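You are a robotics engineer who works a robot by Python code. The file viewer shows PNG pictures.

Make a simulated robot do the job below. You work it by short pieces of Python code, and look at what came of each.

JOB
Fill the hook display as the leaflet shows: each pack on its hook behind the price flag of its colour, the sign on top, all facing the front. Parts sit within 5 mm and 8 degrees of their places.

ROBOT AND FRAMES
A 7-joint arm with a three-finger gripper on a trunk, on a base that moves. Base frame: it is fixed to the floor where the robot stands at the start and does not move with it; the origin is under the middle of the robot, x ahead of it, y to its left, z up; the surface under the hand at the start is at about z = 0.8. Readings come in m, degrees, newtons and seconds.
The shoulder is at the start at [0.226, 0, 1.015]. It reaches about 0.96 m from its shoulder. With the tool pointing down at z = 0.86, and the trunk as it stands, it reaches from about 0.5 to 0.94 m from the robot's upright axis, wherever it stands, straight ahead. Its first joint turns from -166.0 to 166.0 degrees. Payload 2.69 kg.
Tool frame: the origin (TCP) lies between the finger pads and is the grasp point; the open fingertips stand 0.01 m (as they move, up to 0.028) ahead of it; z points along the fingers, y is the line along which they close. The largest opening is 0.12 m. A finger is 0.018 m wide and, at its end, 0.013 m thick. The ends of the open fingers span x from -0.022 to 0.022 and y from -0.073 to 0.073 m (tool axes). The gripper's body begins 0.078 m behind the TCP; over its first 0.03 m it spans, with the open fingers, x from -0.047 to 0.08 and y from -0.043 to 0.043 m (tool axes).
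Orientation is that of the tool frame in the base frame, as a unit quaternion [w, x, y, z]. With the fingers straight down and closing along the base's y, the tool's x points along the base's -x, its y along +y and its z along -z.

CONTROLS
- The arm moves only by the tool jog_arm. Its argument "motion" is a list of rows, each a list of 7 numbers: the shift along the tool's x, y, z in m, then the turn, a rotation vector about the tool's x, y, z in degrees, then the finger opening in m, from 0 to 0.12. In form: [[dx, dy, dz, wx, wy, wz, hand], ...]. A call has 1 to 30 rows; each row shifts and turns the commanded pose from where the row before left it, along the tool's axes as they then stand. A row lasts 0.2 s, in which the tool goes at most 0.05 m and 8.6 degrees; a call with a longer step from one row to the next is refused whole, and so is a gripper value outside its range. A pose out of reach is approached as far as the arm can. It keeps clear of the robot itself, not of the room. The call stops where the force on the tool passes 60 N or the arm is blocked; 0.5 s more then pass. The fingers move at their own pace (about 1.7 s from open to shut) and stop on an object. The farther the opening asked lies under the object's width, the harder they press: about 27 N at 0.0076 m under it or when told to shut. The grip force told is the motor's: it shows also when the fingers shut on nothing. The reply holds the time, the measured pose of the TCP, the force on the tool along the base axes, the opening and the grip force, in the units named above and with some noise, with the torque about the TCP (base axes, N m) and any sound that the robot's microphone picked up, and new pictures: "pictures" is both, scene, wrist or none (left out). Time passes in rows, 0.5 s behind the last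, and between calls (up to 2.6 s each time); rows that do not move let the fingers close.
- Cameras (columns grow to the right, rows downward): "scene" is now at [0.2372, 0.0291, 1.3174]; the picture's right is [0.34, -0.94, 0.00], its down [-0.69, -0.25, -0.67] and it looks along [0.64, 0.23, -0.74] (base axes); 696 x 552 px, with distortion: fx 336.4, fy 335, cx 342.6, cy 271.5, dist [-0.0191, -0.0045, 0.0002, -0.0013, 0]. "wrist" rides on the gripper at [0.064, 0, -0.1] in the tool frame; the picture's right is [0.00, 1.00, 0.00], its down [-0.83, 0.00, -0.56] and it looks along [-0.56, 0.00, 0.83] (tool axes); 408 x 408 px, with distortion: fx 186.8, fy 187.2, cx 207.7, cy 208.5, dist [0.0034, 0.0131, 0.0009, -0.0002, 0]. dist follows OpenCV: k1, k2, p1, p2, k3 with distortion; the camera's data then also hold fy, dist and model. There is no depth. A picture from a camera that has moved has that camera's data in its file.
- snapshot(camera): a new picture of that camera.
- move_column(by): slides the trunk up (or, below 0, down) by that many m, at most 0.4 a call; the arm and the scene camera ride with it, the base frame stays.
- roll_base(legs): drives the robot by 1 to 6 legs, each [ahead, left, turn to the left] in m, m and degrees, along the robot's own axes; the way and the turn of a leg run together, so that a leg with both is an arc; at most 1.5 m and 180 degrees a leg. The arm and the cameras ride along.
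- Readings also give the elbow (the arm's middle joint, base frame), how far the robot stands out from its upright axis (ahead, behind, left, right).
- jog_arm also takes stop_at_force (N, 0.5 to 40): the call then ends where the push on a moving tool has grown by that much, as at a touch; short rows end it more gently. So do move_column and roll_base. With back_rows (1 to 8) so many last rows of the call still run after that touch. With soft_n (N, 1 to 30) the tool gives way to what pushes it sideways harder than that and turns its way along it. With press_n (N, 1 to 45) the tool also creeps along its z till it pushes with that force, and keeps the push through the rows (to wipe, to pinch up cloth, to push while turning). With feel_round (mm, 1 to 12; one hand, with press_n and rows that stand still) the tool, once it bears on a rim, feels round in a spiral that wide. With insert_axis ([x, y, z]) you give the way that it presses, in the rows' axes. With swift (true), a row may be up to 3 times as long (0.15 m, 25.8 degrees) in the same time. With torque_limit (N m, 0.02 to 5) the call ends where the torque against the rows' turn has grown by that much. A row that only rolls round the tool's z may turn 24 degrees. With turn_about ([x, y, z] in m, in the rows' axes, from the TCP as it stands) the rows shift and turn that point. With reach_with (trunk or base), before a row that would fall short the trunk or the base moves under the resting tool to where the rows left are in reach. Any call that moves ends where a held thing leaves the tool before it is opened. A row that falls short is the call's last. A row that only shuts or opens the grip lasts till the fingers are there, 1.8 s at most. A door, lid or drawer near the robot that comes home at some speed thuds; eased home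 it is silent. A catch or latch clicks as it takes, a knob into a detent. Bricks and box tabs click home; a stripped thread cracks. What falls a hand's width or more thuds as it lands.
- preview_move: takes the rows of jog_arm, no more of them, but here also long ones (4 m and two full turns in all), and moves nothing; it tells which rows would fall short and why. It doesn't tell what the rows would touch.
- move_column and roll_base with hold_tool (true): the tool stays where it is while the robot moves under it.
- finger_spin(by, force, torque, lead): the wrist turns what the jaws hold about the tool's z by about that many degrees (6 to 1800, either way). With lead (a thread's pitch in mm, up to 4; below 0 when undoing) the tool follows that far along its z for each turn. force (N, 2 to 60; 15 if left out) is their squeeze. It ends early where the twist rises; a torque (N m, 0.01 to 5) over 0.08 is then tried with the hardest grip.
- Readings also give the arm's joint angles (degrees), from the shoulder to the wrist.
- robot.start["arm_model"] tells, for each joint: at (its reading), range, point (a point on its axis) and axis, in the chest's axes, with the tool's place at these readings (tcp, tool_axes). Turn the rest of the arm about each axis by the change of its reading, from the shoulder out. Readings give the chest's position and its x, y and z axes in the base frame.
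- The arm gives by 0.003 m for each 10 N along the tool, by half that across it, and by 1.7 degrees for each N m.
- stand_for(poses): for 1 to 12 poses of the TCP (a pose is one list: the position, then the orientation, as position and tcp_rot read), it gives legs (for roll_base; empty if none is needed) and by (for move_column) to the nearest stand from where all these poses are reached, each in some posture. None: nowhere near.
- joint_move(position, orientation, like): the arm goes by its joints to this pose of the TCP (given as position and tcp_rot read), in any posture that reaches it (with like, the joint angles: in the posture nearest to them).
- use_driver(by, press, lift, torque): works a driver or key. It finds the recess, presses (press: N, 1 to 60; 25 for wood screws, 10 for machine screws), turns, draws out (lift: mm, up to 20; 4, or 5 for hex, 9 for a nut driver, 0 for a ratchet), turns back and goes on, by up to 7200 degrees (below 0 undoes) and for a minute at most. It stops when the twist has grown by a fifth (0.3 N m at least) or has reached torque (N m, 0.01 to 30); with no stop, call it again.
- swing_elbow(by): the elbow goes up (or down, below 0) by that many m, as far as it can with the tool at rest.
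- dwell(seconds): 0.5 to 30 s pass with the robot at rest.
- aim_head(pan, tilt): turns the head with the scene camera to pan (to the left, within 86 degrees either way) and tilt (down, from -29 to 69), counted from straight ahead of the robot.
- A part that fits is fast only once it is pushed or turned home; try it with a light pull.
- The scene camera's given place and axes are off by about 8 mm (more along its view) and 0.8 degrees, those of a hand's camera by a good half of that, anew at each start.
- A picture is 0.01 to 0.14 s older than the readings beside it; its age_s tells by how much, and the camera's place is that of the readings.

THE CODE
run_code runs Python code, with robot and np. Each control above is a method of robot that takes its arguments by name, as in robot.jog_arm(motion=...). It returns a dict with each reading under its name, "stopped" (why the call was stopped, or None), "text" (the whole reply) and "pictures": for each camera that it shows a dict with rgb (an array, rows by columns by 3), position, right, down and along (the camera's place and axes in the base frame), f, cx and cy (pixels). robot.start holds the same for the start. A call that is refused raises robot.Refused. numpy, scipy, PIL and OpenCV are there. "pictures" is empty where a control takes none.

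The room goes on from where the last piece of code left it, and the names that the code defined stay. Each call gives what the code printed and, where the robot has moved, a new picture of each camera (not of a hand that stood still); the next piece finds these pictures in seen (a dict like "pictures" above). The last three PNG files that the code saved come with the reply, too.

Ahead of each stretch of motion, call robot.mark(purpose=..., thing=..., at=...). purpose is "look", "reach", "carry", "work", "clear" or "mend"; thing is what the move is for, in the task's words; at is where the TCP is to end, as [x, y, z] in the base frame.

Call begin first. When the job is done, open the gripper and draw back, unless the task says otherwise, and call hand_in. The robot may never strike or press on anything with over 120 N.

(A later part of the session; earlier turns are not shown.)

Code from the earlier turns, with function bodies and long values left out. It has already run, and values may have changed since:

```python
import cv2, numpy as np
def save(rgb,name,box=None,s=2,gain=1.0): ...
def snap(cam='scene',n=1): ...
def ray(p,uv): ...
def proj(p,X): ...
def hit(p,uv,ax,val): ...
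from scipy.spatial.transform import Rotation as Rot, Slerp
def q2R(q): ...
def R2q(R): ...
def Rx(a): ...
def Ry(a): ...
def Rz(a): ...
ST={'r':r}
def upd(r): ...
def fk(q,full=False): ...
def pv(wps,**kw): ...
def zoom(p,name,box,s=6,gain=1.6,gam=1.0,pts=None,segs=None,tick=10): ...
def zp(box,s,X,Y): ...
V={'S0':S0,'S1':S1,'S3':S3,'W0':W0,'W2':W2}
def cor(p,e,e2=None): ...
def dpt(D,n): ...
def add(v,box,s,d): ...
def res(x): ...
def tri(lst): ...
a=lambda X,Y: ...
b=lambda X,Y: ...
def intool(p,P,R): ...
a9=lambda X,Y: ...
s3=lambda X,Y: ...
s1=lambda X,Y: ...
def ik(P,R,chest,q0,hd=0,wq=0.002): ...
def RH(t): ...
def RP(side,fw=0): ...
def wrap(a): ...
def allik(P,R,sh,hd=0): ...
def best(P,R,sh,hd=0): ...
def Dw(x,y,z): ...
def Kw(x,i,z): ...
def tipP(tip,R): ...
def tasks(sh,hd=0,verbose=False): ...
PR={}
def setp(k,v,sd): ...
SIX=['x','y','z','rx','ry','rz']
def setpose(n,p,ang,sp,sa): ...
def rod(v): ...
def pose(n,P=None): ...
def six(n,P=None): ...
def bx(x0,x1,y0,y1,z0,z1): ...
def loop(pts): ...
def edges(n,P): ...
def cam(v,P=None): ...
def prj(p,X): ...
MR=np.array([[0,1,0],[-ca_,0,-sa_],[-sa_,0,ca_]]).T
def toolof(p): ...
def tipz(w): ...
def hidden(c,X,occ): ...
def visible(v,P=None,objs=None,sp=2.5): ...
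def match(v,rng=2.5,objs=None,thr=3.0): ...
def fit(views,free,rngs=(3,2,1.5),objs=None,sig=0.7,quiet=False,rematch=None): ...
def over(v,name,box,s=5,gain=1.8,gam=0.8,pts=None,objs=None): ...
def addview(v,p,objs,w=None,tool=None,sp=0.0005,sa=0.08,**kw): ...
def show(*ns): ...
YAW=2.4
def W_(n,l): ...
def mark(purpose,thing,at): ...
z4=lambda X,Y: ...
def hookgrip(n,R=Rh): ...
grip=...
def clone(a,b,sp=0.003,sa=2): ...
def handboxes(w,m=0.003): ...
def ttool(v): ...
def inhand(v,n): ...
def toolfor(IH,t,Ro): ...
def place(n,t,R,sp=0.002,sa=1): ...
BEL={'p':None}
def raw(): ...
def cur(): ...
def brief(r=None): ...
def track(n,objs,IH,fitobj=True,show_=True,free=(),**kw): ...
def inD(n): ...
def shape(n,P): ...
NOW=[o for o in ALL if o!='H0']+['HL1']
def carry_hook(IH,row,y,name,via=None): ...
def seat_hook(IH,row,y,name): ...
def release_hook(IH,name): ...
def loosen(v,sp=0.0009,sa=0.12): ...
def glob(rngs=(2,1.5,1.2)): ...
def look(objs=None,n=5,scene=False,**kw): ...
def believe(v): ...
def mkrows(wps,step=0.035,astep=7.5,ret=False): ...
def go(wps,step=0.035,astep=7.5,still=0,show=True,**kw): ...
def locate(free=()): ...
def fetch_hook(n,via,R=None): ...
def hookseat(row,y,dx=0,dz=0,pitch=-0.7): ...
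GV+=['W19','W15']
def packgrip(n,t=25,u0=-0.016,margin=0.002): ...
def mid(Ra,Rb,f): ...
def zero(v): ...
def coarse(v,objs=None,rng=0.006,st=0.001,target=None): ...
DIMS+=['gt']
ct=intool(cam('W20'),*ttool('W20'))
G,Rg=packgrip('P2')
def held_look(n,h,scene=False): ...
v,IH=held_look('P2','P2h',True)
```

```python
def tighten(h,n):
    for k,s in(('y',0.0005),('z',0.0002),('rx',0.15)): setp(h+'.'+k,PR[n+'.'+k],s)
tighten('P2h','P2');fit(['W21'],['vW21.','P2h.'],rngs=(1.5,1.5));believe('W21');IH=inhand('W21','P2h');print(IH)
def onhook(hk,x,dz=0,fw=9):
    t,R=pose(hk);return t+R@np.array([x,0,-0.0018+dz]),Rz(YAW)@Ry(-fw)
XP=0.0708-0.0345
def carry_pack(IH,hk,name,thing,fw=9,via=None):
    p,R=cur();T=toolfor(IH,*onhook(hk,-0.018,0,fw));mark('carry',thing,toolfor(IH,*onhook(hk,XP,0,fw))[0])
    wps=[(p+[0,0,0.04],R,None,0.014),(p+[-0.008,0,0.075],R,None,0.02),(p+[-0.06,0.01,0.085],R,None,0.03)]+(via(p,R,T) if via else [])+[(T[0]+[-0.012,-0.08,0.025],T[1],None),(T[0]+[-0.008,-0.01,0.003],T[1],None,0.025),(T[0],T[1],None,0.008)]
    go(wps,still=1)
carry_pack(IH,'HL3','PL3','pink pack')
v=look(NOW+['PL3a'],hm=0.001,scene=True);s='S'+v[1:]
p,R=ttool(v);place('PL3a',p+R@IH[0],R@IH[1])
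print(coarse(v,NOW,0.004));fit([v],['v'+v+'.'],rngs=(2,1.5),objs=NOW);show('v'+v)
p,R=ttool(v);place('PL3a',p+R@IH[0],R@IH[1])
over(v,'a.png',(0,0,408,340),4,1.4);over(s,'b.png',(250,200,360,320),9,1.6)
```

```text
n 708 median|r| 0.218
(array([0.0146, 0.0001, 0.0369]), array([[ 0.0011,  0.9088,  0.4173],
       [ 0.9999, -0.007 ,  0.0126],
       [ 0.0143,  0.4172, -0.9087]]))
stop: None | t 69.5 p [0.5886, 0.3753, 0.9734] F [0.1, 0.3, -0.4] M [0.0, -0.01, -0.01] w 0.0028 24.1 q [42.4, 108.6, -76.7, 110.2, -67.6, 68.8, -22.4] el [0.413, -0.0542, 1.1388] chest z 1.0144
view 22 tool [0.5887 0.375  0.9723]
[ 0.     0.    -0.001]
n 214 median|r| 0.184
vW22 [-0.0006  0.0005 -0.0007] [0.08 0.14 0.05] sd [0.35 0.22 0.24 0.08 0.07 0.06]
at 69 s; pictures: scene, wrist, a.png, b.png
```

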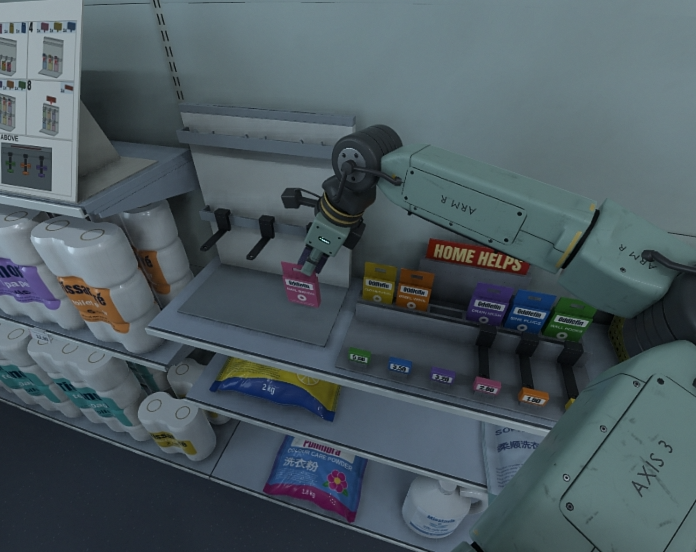

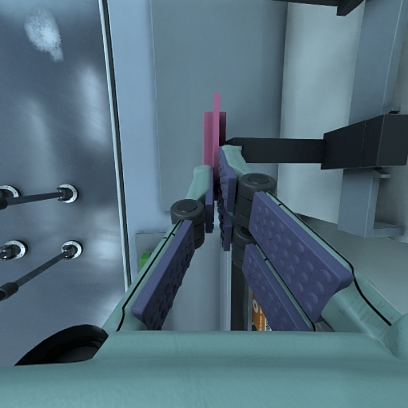

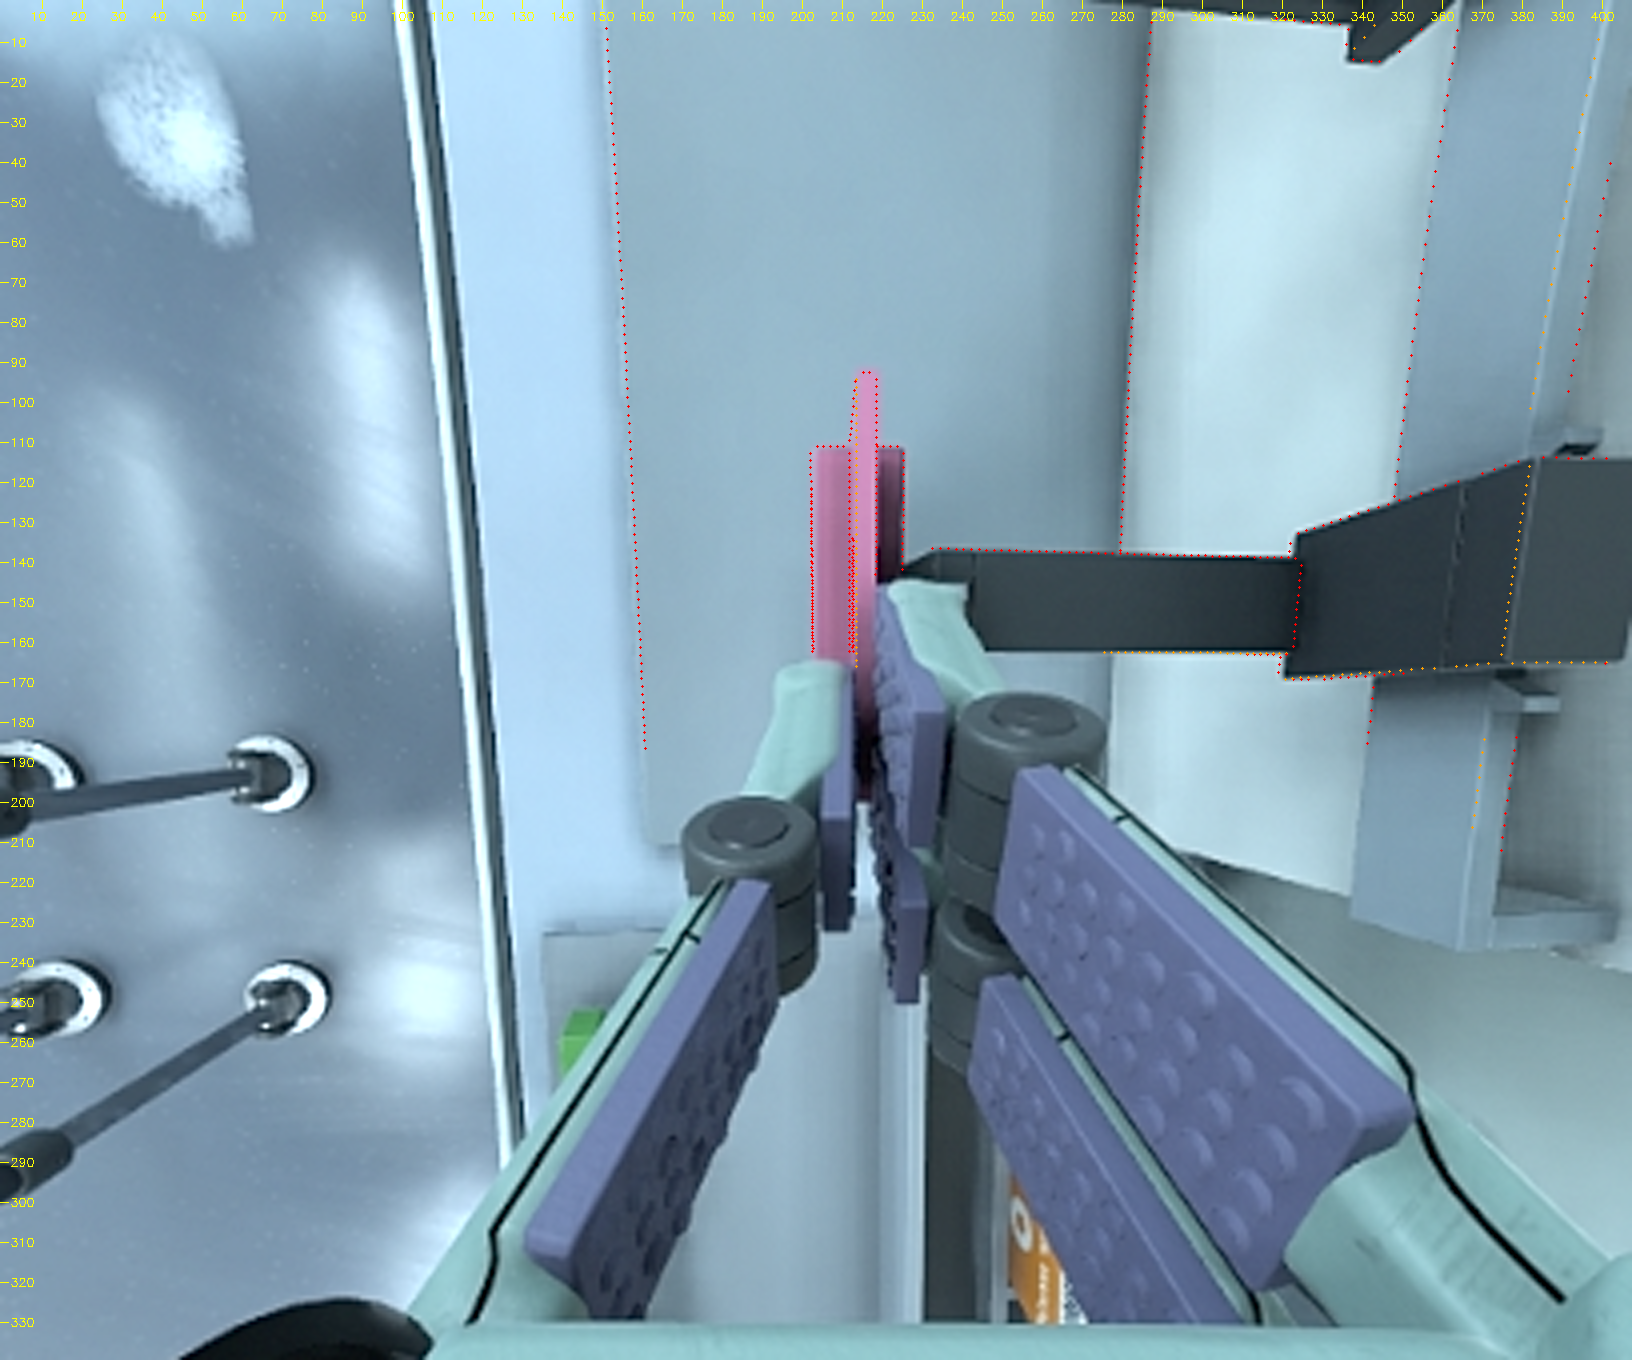

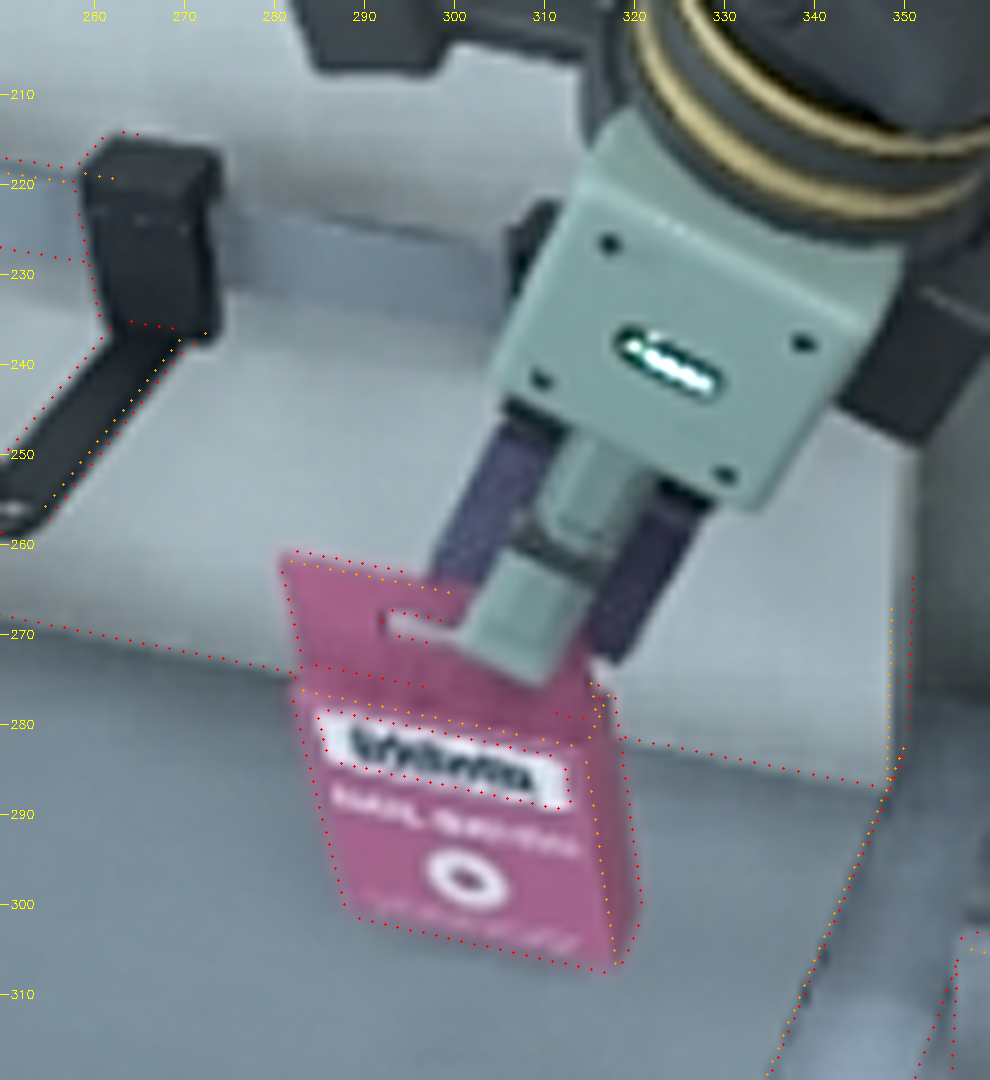

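```python
def armmask(s,r=None):
    r=r or ST['r'];P,R,pts=fk(r['joint angles'],True);ch=np.array(r['chest position']);Rc=np.array(r['chest axes']).T
    pts=[Rc@p+ch for p in pts];c=cam(s);out=[]
    sph=np.array([[i,j,k] for i in(-1,0,1) for j in(-1,0,1) for k in(-1,0,1) if(i,j,k)!=(0,0,0)],float);sph/=np.linalg.norm(sph,axis=1)[:,None]
    for a,b,ra,rb in[(1,3,.085,.075),(3,5,.07,.055)]:
        X=np.r_[pts[a]+sph*ra,pts[b]+sph*rb];cc=(X-c['position'])@c['R'];cc[:,2]=cc[:,2].clip(0.03)
        out.append(cv2.convexHull(np.float32(cc[:,:2]/cc[:,2:]*c['f']+[c['cx'],c['cy']])).reshape(-1,2))
    V[s]['mask']=out
armmask('S22');V['S21']['mask']=[[(540,130),(696,130),(696,552),(480,552),(640,420),(560,260)]]
fit(['W22'],['vW22.','PL3a.'],rngs=(1.5,),quiet=True)
GV+=['S21','W22','S22'];glob();show('vW22','vS21','vS22');print(inD('HL1'),inD('HL2'),inD('HL3'))
def rel(a,b):
    t,R=pose(a);tb,Rb=pose(b);return Rb.T@(t-tb),np.round(np.degrees(Rot.from_matrix(Rb.T@R).as_rotvec()),2)
print(rel('PL3a','HL3'),inhand('W22','PL3a')[0],IH[0])
```

```text
n 15106 median|r| 0.153
vW22 [-0.0004  0.0005 -0.0005] [-0.    0.03  0.04] sd [0.52 0.46 0.39 0.09 0.08 0.07]
vS21 [-0.0002 -0.0001 -0.0002] [0.   0.03 0.03] sd [0.37 0.4  0.26 0.04 0.04 0.03]
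vS22 [-0.      0.0001  0.0001] [0.01 0.02 0.05] sd [0.4  0.41 0.27 0.04 0.04 0.03]
(array([-0.1098,  0.1057,  0.1346]), array([ 0.17, -1.48, -0.05])) (array([-0.1107,  0.0012,  0.1355]), array([-0.1 , -1.23, -0.07])) (array([-0.1118, -0.1047,  0.1366]), array([ 0.11, -0.78, -0.13]))
(array([-0.0157, -0.0018,  0.0002]), array([ 0.52, -9.07, -0.03])) [0.0144 0.0004 0.0381] [0.0146 0.0001 0.0369]
at 69 s; pictures: none, as the robot has not moved
```

```python
believe('W22');IH=((IH[0]+inhand('W22','PL3a')[0])/2,IH[1])
def slide_pack(IH,hk,name,fw=9):
    A=toolfor(IH,*onhook(hk,-0.011,0,fw));B=toolfor(IH,*onhook(hk,0.004,0,fw));Cc=toolfor(IH,*onhook(hk,XP-0.001,-0.0005,fw))
    go([(A[0],None,None,0.003),(B[0],None,None,0.005),(Cc[0],None,None,0.006)],stop_at_force=4)
    return track2(name+'b',IH,hk)
def track2(n,IH,ref,scene=True,sp=0.0008,sa=0.5):
    v=look(NOW+[n],hm=0.001,scene=scene);s='S'+v[1:]
    p,R=ttool(v);place(n,p+R@IH[0],R@IH[1])
    coarse(v,NOW,0.004);fit([v],['v'+v+'.'],rngs=(2,1.5),objs=NOW,quiet=True)
    p,R=ttool(v);place(n,p+R@IH[0],R@IH[1],sp,sa);vs=[v]
    if scene: armmask(s);vs.append(s)
    fit(vs,['v'+u+'.' for u in vs]+[n+'.'],rngs=(2,1.5,1.5));believe(v);show('v'+v)
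    I2=inhand(v,n);print('rel',rel(n,ref),'inhand',I2[0],IH[0]);return v,I2
v,I2=slide_pack(IH,'HL3','PL3')
over(v,'a.png',(120,60,408,280),4,1.4)
```

```text
stop: None | t 72.4 p [0.6384, 0.3798, 0.9711] F [0.5, 0.6, 0.5] M [-0.04, 0.0, -0.03] w 0.0028 24.2 q [37.8, 107.2, -79.4, 100.7, -68.2, 70.3, -28.0] el [0.4301, -0.0327, 1.1303] chest z 1.0143
view 23 tool [0.6382 0.3799 0.9697]
n 1501 median|r| 0.179
vW23 [-0.0014  0.0004  0.    ] [0.09 0.01 0.12] sd [0.22 0.18 0.23 0.08 0.06 0.06]
rel (array([ 0.0328,  0.0014, -0.0037]), array([ 0.3 , -8.8 , -0.45])) inhand [0.0145 0.0003 0.038 ] [0.0145 0.0003 0.0375]
at 72 s; pictures: scene, wrist, a.png
```

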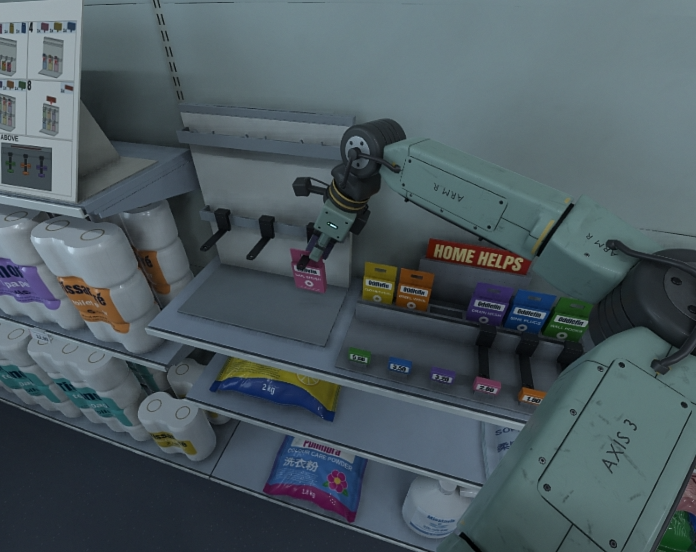

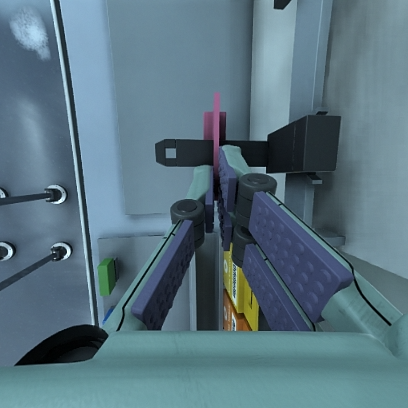

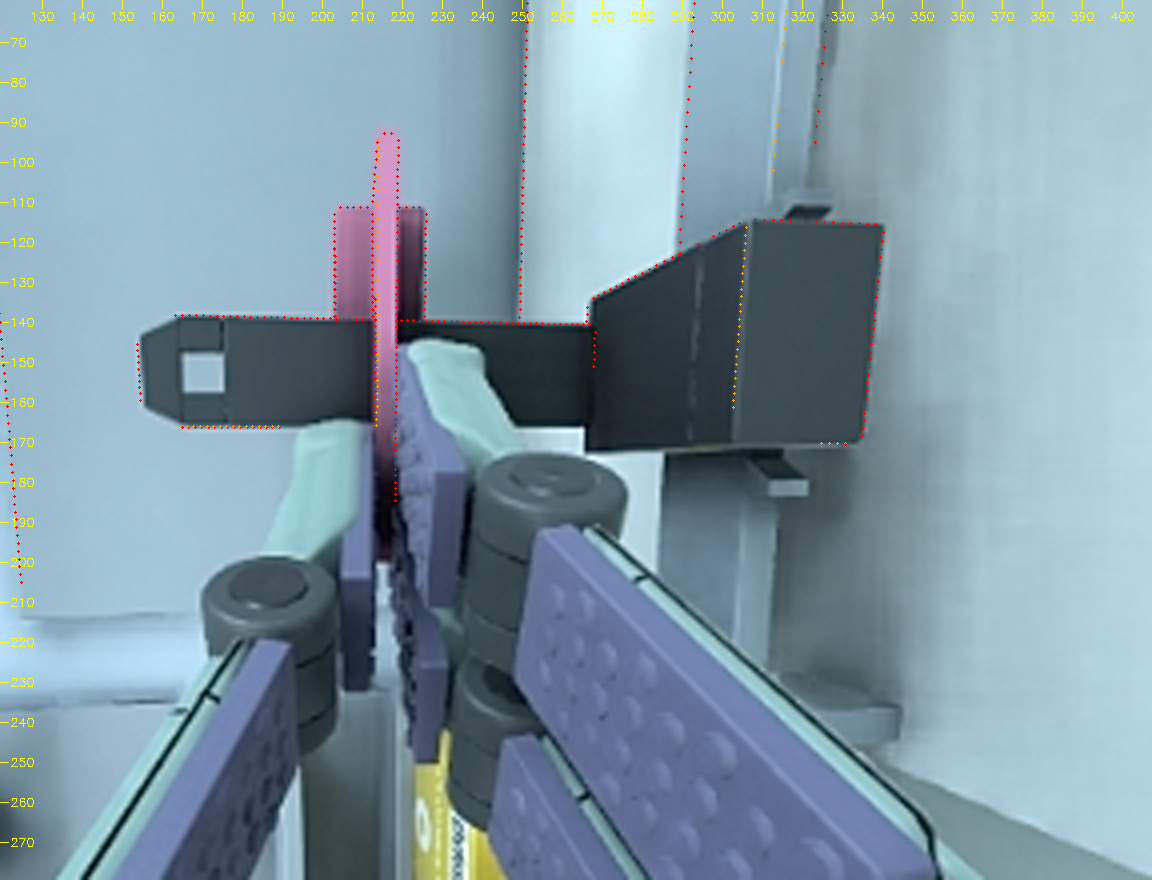

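```python
XP=0.0368
def release_pack(IH,hk,name,thing):
    mark('clear',thing,cur()[0]+[-0.01,-0.005,0.03]);grip(0.018,2)
    v=look(NOW+[name],hm=0.001,scene=True);s='S'+v[1:];armmask(s)
    coarse(v,NOW,0.003) if place(name,*onhook(hk,XP,-0.002,0)) is None else None
    fit([v],['v'+v+'.'],rngs=(2,1.5),objs=NOW,quiet=True)
    p,R=ttool(v);t=p+R@IH[0];t[2]=onhook(hk,XP,-0.002,0)[0][2];place(name,t,Rz(YAW),[.003,.003,.0005],[1,5,4])
    coarse(v,[name],0.003,0.0005,target=name)
    fit([v,s],['v'+v+'.','v'+s+'.',name+'.'],rngs=(4,3,2,1.5));believe(v);print(rel(name,hk));NOW.append(name)
    over(v,'a.png',(120,60,408,280),4,1.4);return v
T=toolfor(I2,*onhook('HL3',XP,-0.0015));mark('carry','pink pack',T[0]);go([(T[0],None,None,0.005)])
v=release_pack(I2,'HL3','PL3','pink pack')
```

```text
stop: None | t 73.0 p [0.6408, 0.378, 0.9697] F [0.2, -0.9, -0.5] M [0.03, 0.01, -0.01] w 0.0028 24.0 q [37.4, 107.1, -79.5, 99.8, -68.1, 70.6, -28.7] el [0.4313, -0.0305, 1.1249] chest z 1.0143
stop: None | t 73.9 p [0.6409, 0.3778, 0.9698] F [-0.4, 0.2, -0.8] M [-0.02, 0.05, -0.03] w 0.0182 0.0 q [37.4, 107.2, -79.5, 99.7, -68.2, 70.7, -28.7] el [0.4335, -0.0282, 1.1254] chest z 1.0143
['mean force: [0.05, -0.06, -0.03]']
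view 24 tool [0.6422 0.3781 0.9707]
n 1683 median|r| 0.186
(array([ 0.0359,  0.0005, -0.0042]), array([ 0.24,  3.08, -0.34]))
at 74 s; pictures: scene, wrist, a.png
```

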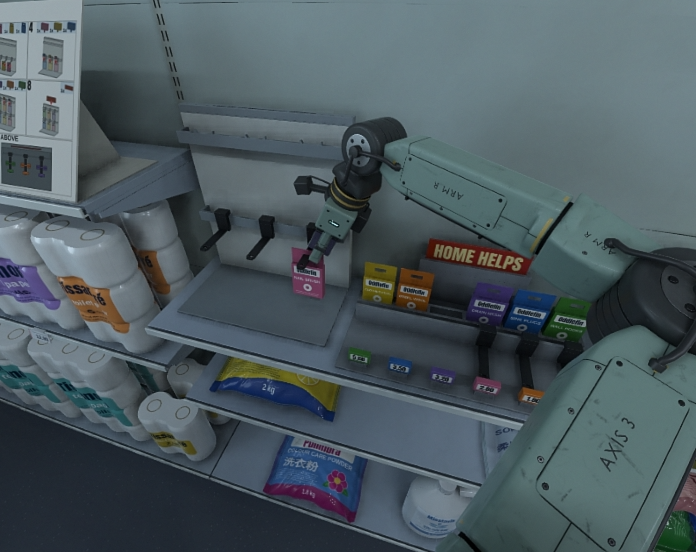

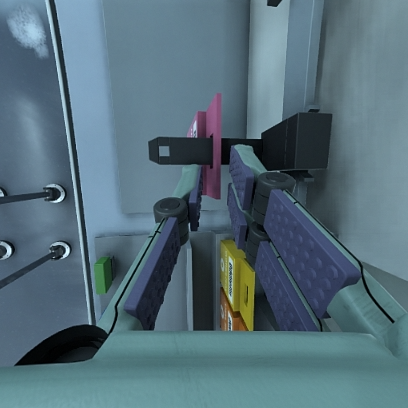

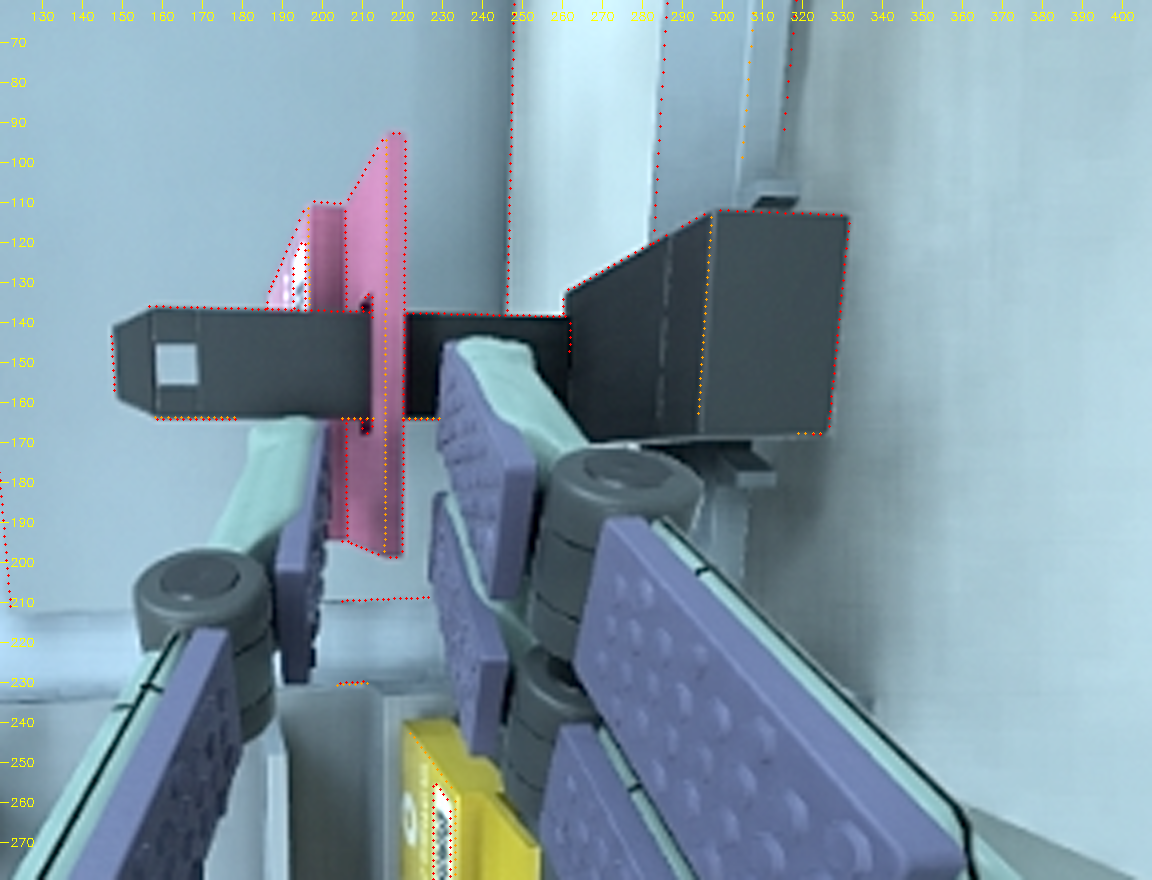

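```python
def locate(free=()):
    v=look(NOW);coarse(v,None,0.004);fit([v],['v'+v+'.'],rngs=(2,1.5,1.5),quiet=True)
    if free: fit([v],['v'+v+'.']+[f+'.' for f in free],rngs=(2,1.5),quiet=True)
    believe(v);show('v'+v,*free);return v
def fetch_pack(n,thing,via,t=25,u0=-0.016):
    G,Rg=packgrip(n,t,u0);mark('reach',thing,G)
    go(via+[(G+[0,0.005,0.04],Rg,0.02),(G+[0,0,0.022],Rg,0.02,0.01)])
    v=locate();print('err',cur()[0]-G-[0,0,0.022])
    go([(G,Rg,0.016,0.008)],show=False);grip(0.0,1)
    h=n+'h';NOW.remove(n);clone(n,h,0.002,1.5);tighten(h,n)
    v=look(NOW+[h],hm=0.001)
    coarse(v,NOW,0.004);fit([v],['v'+v+'.'],rngs=(2,1.5),objs=NOW,quiet=True)
    p,R=ttool(v);PR[h+'.x']-=(pose(h)[0]-p)@R[:,1]
    fit([v],['v'+v+'.',h+'.'],rngs=(2,1.5,1.5));believe(v);show('v'+v,n,h)
    IH=inhand(v,h);print(IH);return v,IH
p,R=cur()
v,IH=fetch_pack('P0','yellow pack',[(p-0.026*R[:,2],R,0.018,0.013),([0.64,0.30,0.992],RP(25,5),0.02)])
if 0.002<ST['r']['gripper_width']<0.004 and abs(IH[0][2]-0.037)<0.003:
    def carry_pack(IH,hk,name,thing,fw=9,via=None):
        p,R=cur();T=toolfor(IH,*onhook(hk,-0.019,0,fw));mark('carry',thing,toolfor(IH,*onhook(hk,XP,0,fw))[0])
        wps=[(p+[0,0,0.04],R,None,0.014),(p+[-0.008,0,0.07],R,None,0.02)]+via(p,R,T)+[(T[0]+[-0.012,-0.012,0.003],T[1],None,0.03),(T[0],T[1],None,0.007)]
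        go(wps,still=1)
        v,I2=track2(name+'a',IH,hk);return v,((IH[0]+I2[0])/2,IH[1])
    v,IH=carry_pack(IH,'HL2','PL2','yellow pack',via=lambda p,R,T:[([0.60,p[1]+0.01,1.005],mid(R,T[1],.5),None),([0.555,0.31,0.995],T[1],None),([0.553,0.42,0.985],T[1],None)])
    over(v,'a.png',(120,60,408,280),4,1.4)
```

```text
stop: None | t 76.1 p [0.6925, 0.2418, 0.9519] F [-0.1, 1.0, -0.1] M [0.02, -0.02, -0.05] w 0.0207 0.1 q [43.9, 100.9, -79.3, 84.0, -61.3, 85.4, -48.8] el [0.4155, -0.0703, 1.0891] chest z 1.0143
view 25 tool [0.6942 0.2412 0.9533]
vW25 [-0.0014  0.0005  0.0004] [-0.09 -0.02  0.05] sd [0.2  0.31 0.29 0.07 0.06 0.03]
err [-0.001   0.0013 -0.0002]
stop: None | t 77.8 p [0.695, 0.2392, 0.9298] F [0.0, 0.0, 0.0] M [-0.04, 0.01, -0.02] w 0.0033 23.9 q [44.5, 98.9, -80.6, 85.1, -62.6, 83.6, -49.0] el [0.4139, -0.0726, 1.0748] chest z 1.0143
['mean force: [0.09, -0.07, 0.15]']
view 26 tool [0.6981 0.2386 0.9295]
n 488 median|r| 0.233
vW26 [-0.0026  0.0002 -0.0009] [-0.07 -0.07  0.08] sd [0.31 0.36 0.27 0.08 0.07 0.05]
P0 [0.6926 0.2692 0.9045] [0.05 0.15 2.35] sd [0.32 0.26 0.24 0.11 0.2  0.17]
P0h [0.6942 0.2689 0.9045] [0.03 1.18 2.05] sd [0.16 0.27 0.2  0.15 0.21 0.24]
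(array([0.0167, 0.0001, 0.0364]), array([[-0.0109,  0.9061,  0.4229],
       [ 0.9998,  0.0034,  0.0185],
       [ 0.0153,  0.423 , -0.906 ]]))
stop: None | t 82.1 p [0.5826, 0.4803, 0.9689] F [0.3, -0.6, 0.2] M [-0.02, 0.03, -0.01] w 0.0033 24.4 q [25.9, 109.6, -80.7, 102.9, -72.2, 67.8, -14.6] el [0.4579, 0.0333, 1.1379] chest z 1.0139
view 27 tool [0.5841 0.4828 0.9674]
n 1153 median|r| 0.196
vW27 [-0.0009  0.0008 -0.0006] [-0.18 -0.06  0.13] sd [0.29 0.17 0.17 0.05 0.06 0.06]
rel (array([-0.019 ,  0.001 , -0.0006]), array([-0.27, -7.73,  0.3 ])) inhand [0.0168 0.     0.036 ] [0.0167 0.0001 0.0364]
at 82 s; pictures: scene, wrist, a.png
```

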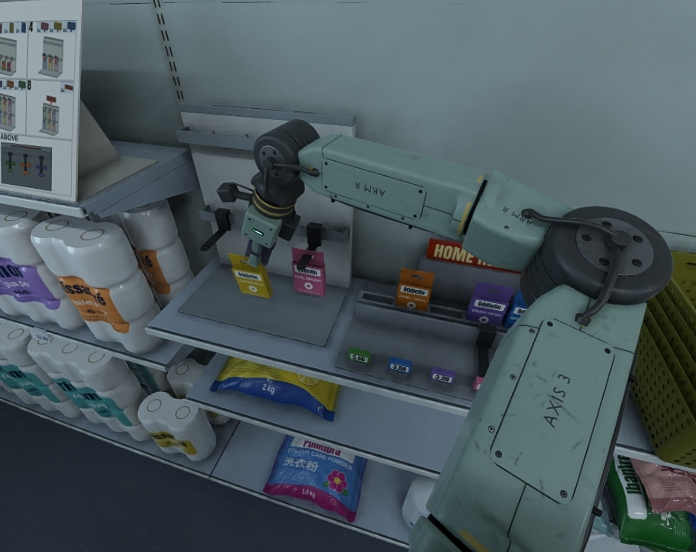

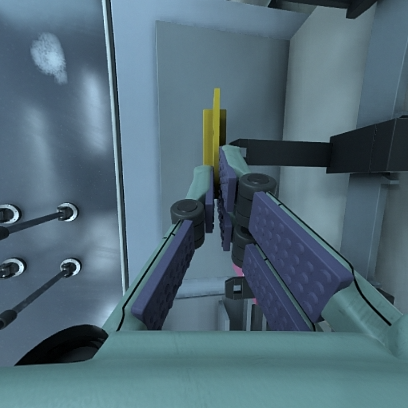

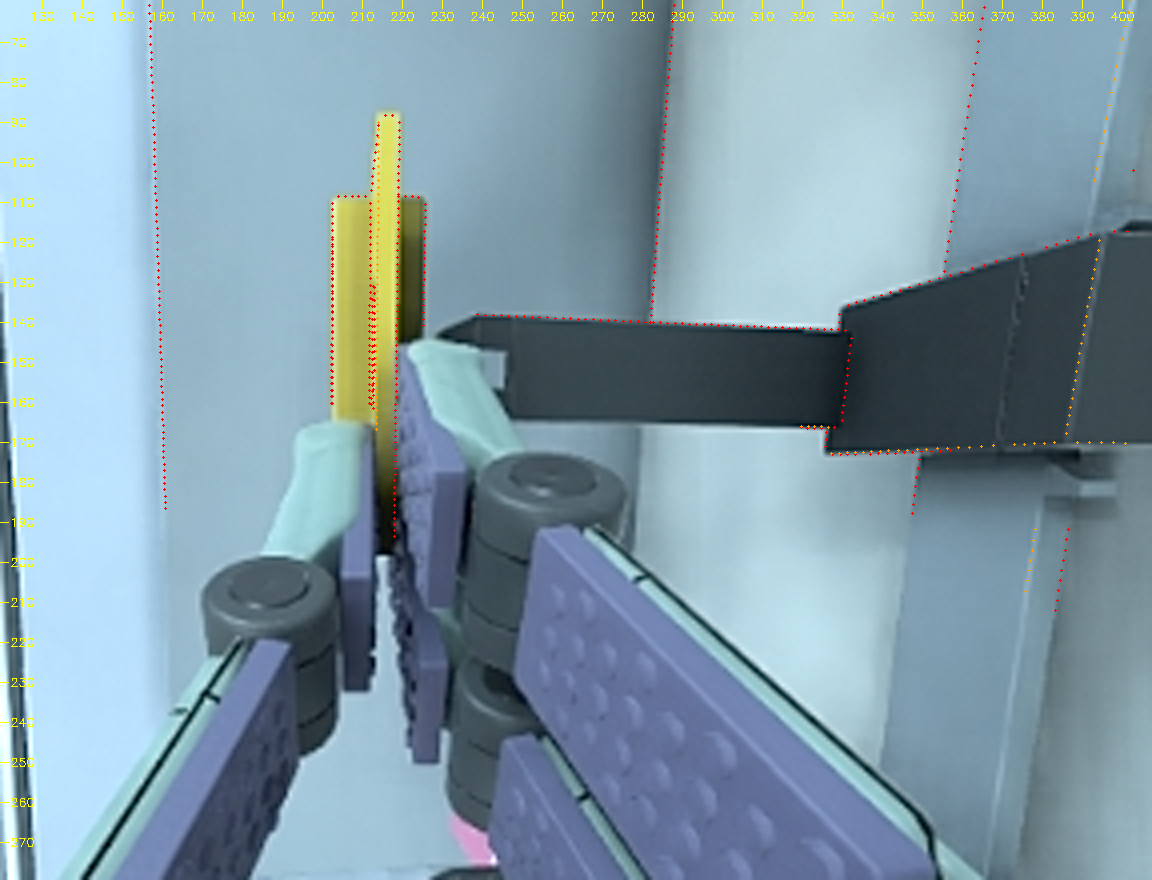

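```python
def slide_pack(IH,hk,name,fw=9):
    A=toolfor(IH,*onhook(hk,-0.011,0.0003,fw));B=toolfor(IH,*onhook(hk,0.004,0.0003,fw));Cc=toolfor(IH,*onhook(hk,XP+0.001,-0.0003,fw))
    p,R=cur();o=lambda T:T[0]+T[1]@IH[0]-R@IH[0]
    go([(o(A),None,None,0.004),(o(B),None,None,0.005),(o(Cc),None,None,0.006)],stop_at_force=4)
    return track2(name+'b',IH,hk)
v,I2=slide_pack(IH,'HL2','PL2')
if abs(rel('PL2b','HL2')[0][0]-XP)<0.002 and not ST['r']['stopped']: v=release_pack(I2,'HL2','PL2','yellow pack')
```

```text
stop: None | t 85.2 p [0.6409, 0.4828, 0.9676] F [-0.3, 0.0, 0.3] M [0.0, -0.03, 0.03] w 0.0033 24.2 q [22.1, 107.5, -82.6, 91.5, -71.9, 70.0, -23.1] el [0.4663, 0.0528, 1.1228] chest z 1.0139
view 28 tool [0.6419 0.4823 0.9678]
n 1239 median|r| 0.208
vW28 [-0.0004 -0.0009  0.0002] [-0.05 -0.06  0.09] sd [0.2  0.13 0.21 0.05 0.05 0.05]
rel (array([ 0.0396, -0.0001, -0.0026]), array([-0.06, -7.94,  0.58])) inhand [0.0167 0.0003 0.0362] [0.0168 0.0001 0.0362]
at 85 s; pictures: scene, wrist
```

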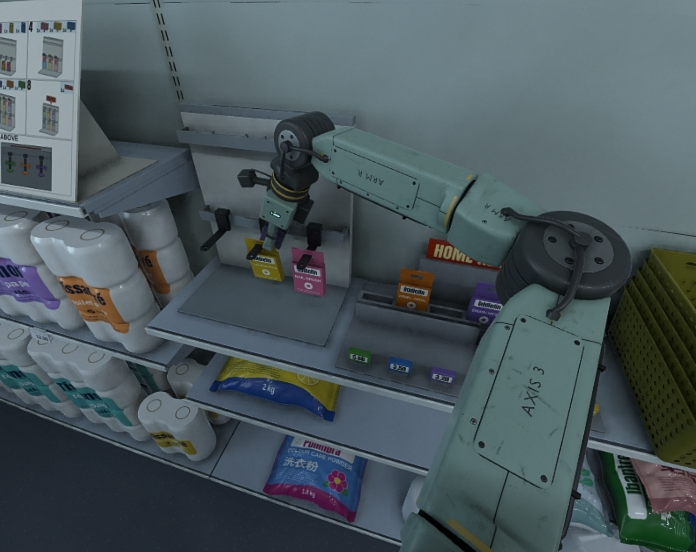

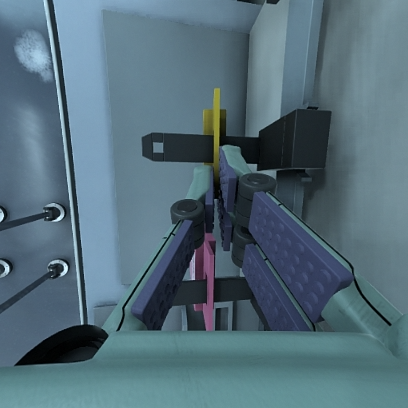

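```python
p,R=cur();go([(p+[-0.002,0,-0.0008],None,None)],show=False)
v=release_pack(I2,'HL2','PL2','yellow pack')
cs=cam('S0');cw=cam('W0');c4=cam('W4');s4=cam('S4')
print('basket rim back-left',tri([(cs,zp((500,120),4,355,317)),(c4,(141,238))]))
for xy in [(355,317),(430,580),(525,950)]:
    o,d=ray(cs,zp((500,120),4,*xy));o1,d1=ray(cw,(231,5));_,d2=ray(cw,(223,270));n_=np.cross(d1,d2);print(o+d*((o1-o)@n_)/(d@n_))
G,Rg=packgrip('P4');print(G,best(G,Rg,np.array([0.137,0.148,1.014])))
zoom(V['W4'],'b.png',(0,0,180,270),5,1.8)
```

```text
stop: None | t 86.4 p [0.641, 0.4823, 0.9665] F [0.2, 0.5, -0.9] M [0.0, -0.01, 0.0] w 0.018 0.0 q [22.4, 107.6, -82.6, 92.1, -72.0, 69.7, -22.4] el [0.464, 0.0495, 1.1272] chest z 1.0139
['mean force: [-0.17, -0.04, 0.2]']
view 29 tool [0.6408 0.4826 0.9667]
n 1386 median|r| 0.225
(array([ 0.0371, -0.0004, -0.0039]), array([ 1.2 , -1.36,  0.46]))
basket rim back-left (array([ 0.7727, -0.1913,  1.0108]), array([-0.3, -0.1, -0.4, -0. ]))
[ 0.7806 -0.195   1.0061]
[ 0.6279 -0.1995  1.0077]
[ 0.4894 -0.2034  1.0074]
[ 0.706  -0.0566  0.9309] (np.float64(19.360139826273027), array([ 58.0131, 104.0848, -91.8106,  58.884 , -51.8545,  95.6399,
       -88.5754]), array([ 0.352 , -0.1297,  1.1005]))
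at 87 s; pictures: scene, wrist, a.png, b.png
```

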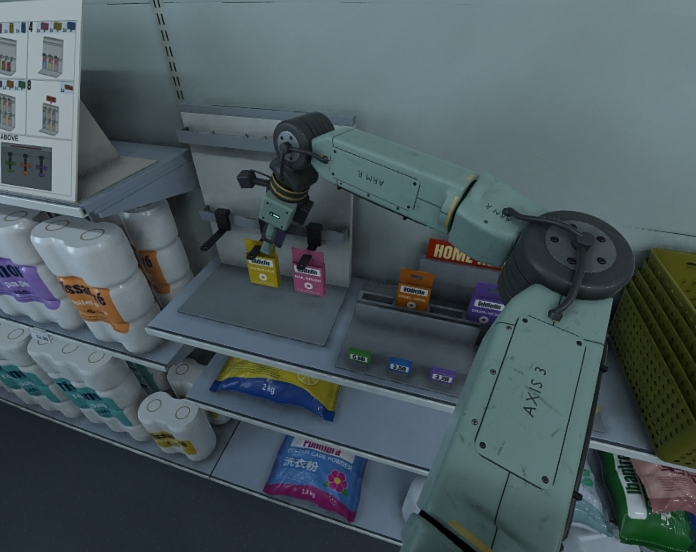

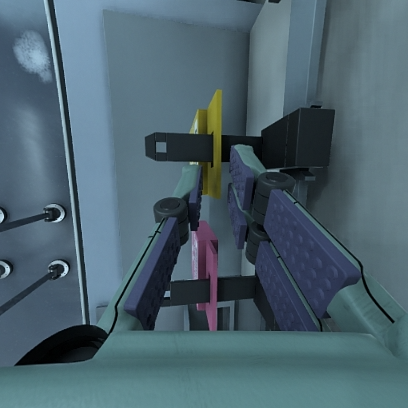

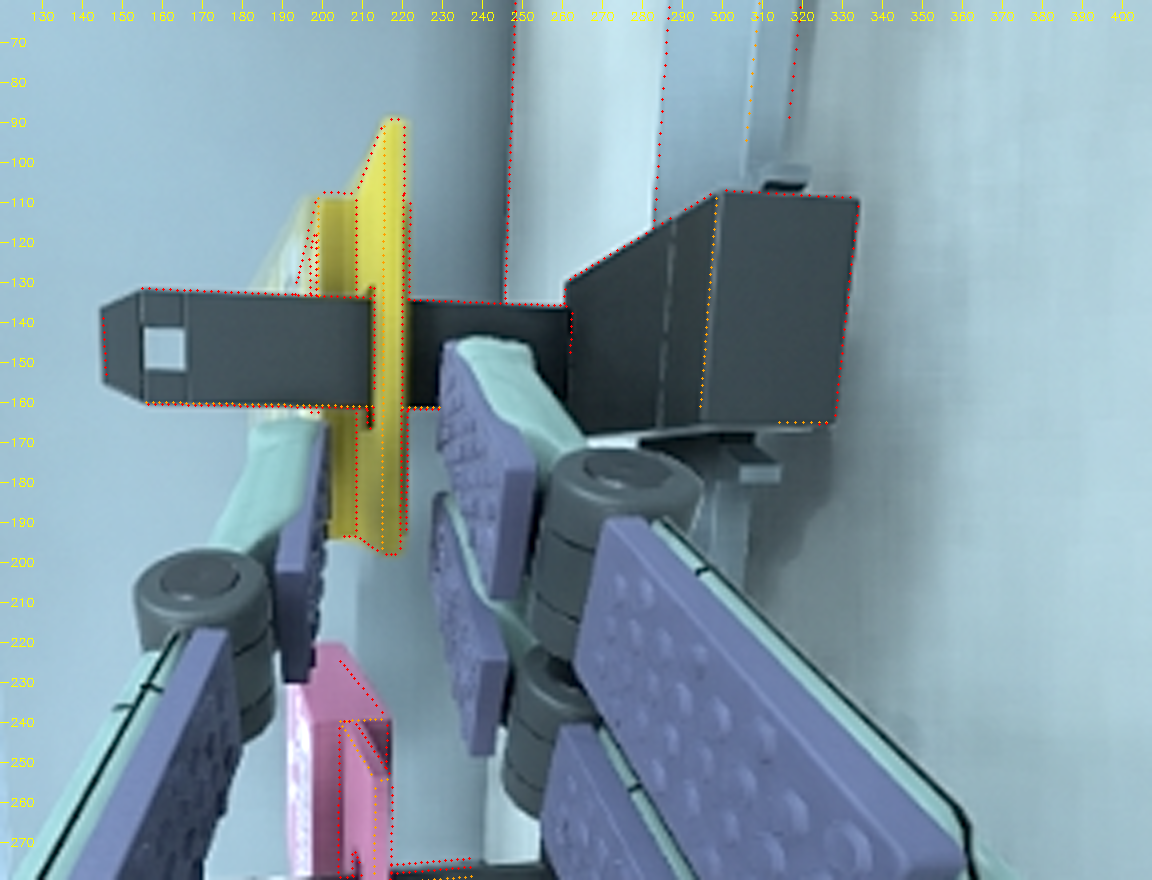

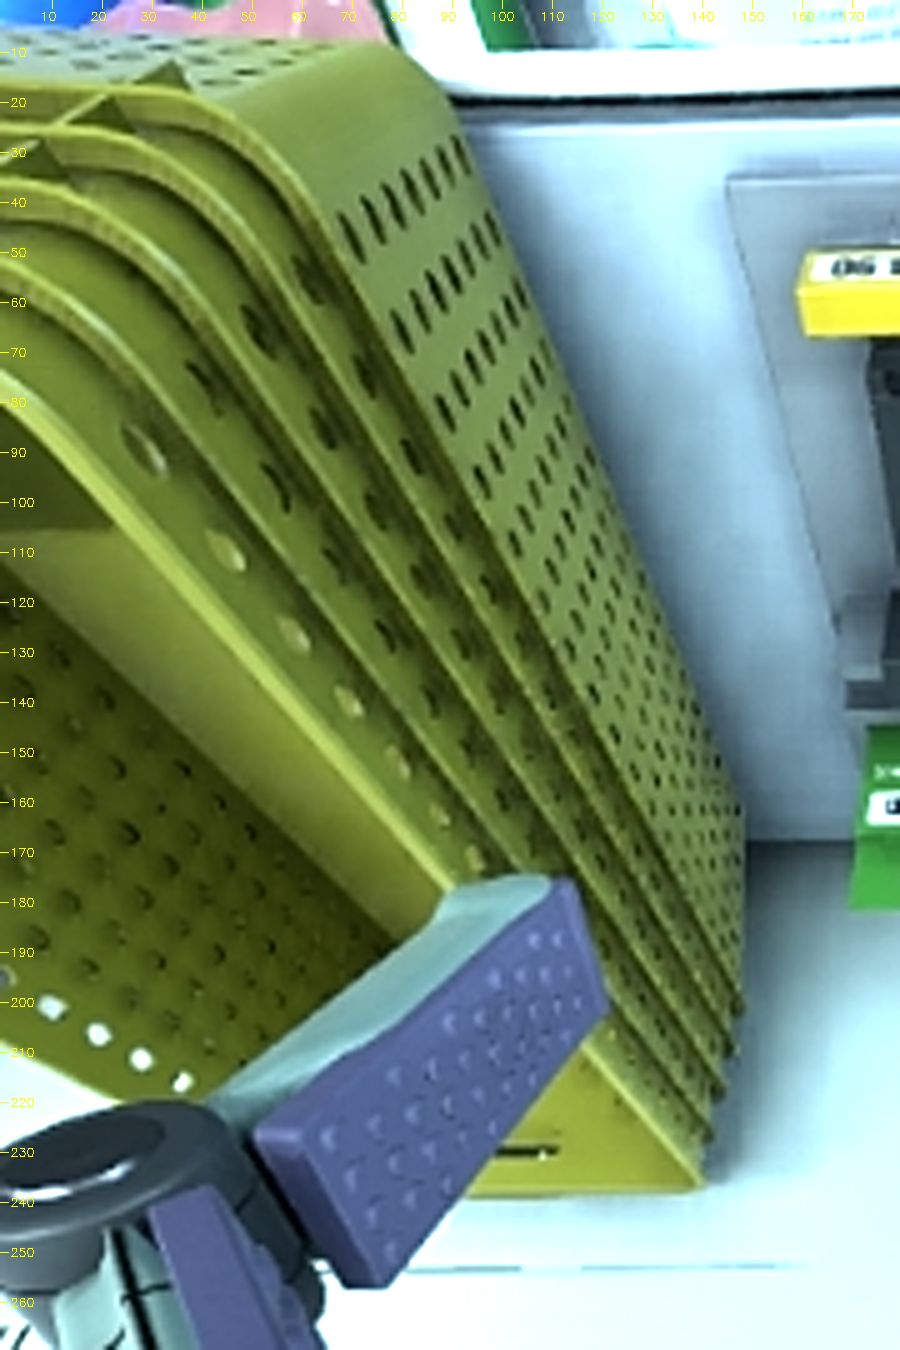

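```python
def plumb(n):
    place(n,pose(n)[0],Rz(PR[n+'.rz']),0.001,[0.3,0.7,1])
plumb('PL3');plumb('PL2')
p,R=cur()
v,IH=fetch_pack('P4','blue pack',[(p-0.03*R[:,2],R,0.018,0.015),([0.615,0.44,1.012],R,0.02),([0.625,0.30,1.005],RP(25,5),0.02)])
if 0.002<ST['r']['gripper_width']<0.004 and abs(IH[0][2]-0.037)<0.003:
    v,IH=carry_pack(IH,'HL1','PL1','blue pack',via=lambda p,R,T:[([0.64,p[1]+0.015,1.018],mid(R,T[1],.3),None),([0.555,0.29,1.0],T[1],None),([0.549,0.53,0.985],T[1],None)])
    over(v,'a.png',(120,60,408,280),4,1.4)
```

```text
stop: None | t 92.3 p [0.7031, -0.0584, 0.9523] F [-0.3, -0.3, 0.5] M [-0.01, 0.03, 0.02] w 0.0209 0.0 q [57.2, 96.8, -75.0, 57.7, -66.0, 104.9, -83.8] el [0.361, -0.1319, 1.0664] chest z 1.0139
view 30 tool [ 0.7026 -0.0584  0.9517]
vW30 [0.0002 0.0002 0.    ] [0.04 0.06 0.02] sd [0.15 0.21 0.16 0.06 0.04 0.03]
err [-0.003  -0.0019 -0.0013]
stop: None | t 94.0 p [0.7059, -0.0551, 0.9316] F [-0.2, 0.0, 0.0] M [0.0, 0.04, -0.02] w 0.0033 25.3 q [57.2, 95.4, -76.1, 58.9, -67.2, 103.4, -83.7] el [0.3616, -0.1316, 1.0535] chest z 1.0139
['mean force: [0.03, 0.08, -0.16]']
view 31 tool [ 0.7061 -0.0557  0.9305]
n 614 median|r| 0.298
vW31 [-0.0003  0.0001 -0.0003] [ 0.06  0.02 -0.05] sd [0.18 0.17 0.13 0.05 0.05 0.04]
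P4 [ 0.7047 -0.0266  0.9043] [0.03 0.35 2.14] sd [0.41 0.35 0.29 0.16 0.3  0.28]
P4h [ 0.7049 -0.0269  0.9043] [0.01 0.41 2.38] sd [0.13 0.24 0.2  0.15 0.24 0.31]
(array([0.0151, 0.0003, 0.036 ]), array([[-0.0058,  0.9091,  0.4166],
       [ 1.    ,  0.0034,  0.0066],
       [ 0.0046,  0.4166, -0.9091]]))
stop: None | t 100.2 p [0.5847, 0.5881, 0.9668] F [-0.2, -0.8, -0.1] M [-0.02, 0.04, 0.0] w 0.0033 24.2 q [7.8, 108.6, -84.5, 88.9, -76.3, 70.0, -10.2] el [0.477, 0.1382, 1.13] chest z 1.0139
view 32 tool [0.5843 0.5883 0.9655]
n 1077 median|r| 0.201
vW32 [-0.0004 -0.0011  0.0003] [-0.18 -0.07  0.13] sd [0.36 0.21 0.24 0.07 0.08 0.07]
rel (array([-0.014 ,  0.0016, -0.0044]), array([-0.45, -7.69, -0.21])) inhand [0.0148 0.0004 0.0366] [0.0151 0.0003 0.036 ]
at 100 s; pictures: scene, wrist, a.png
```

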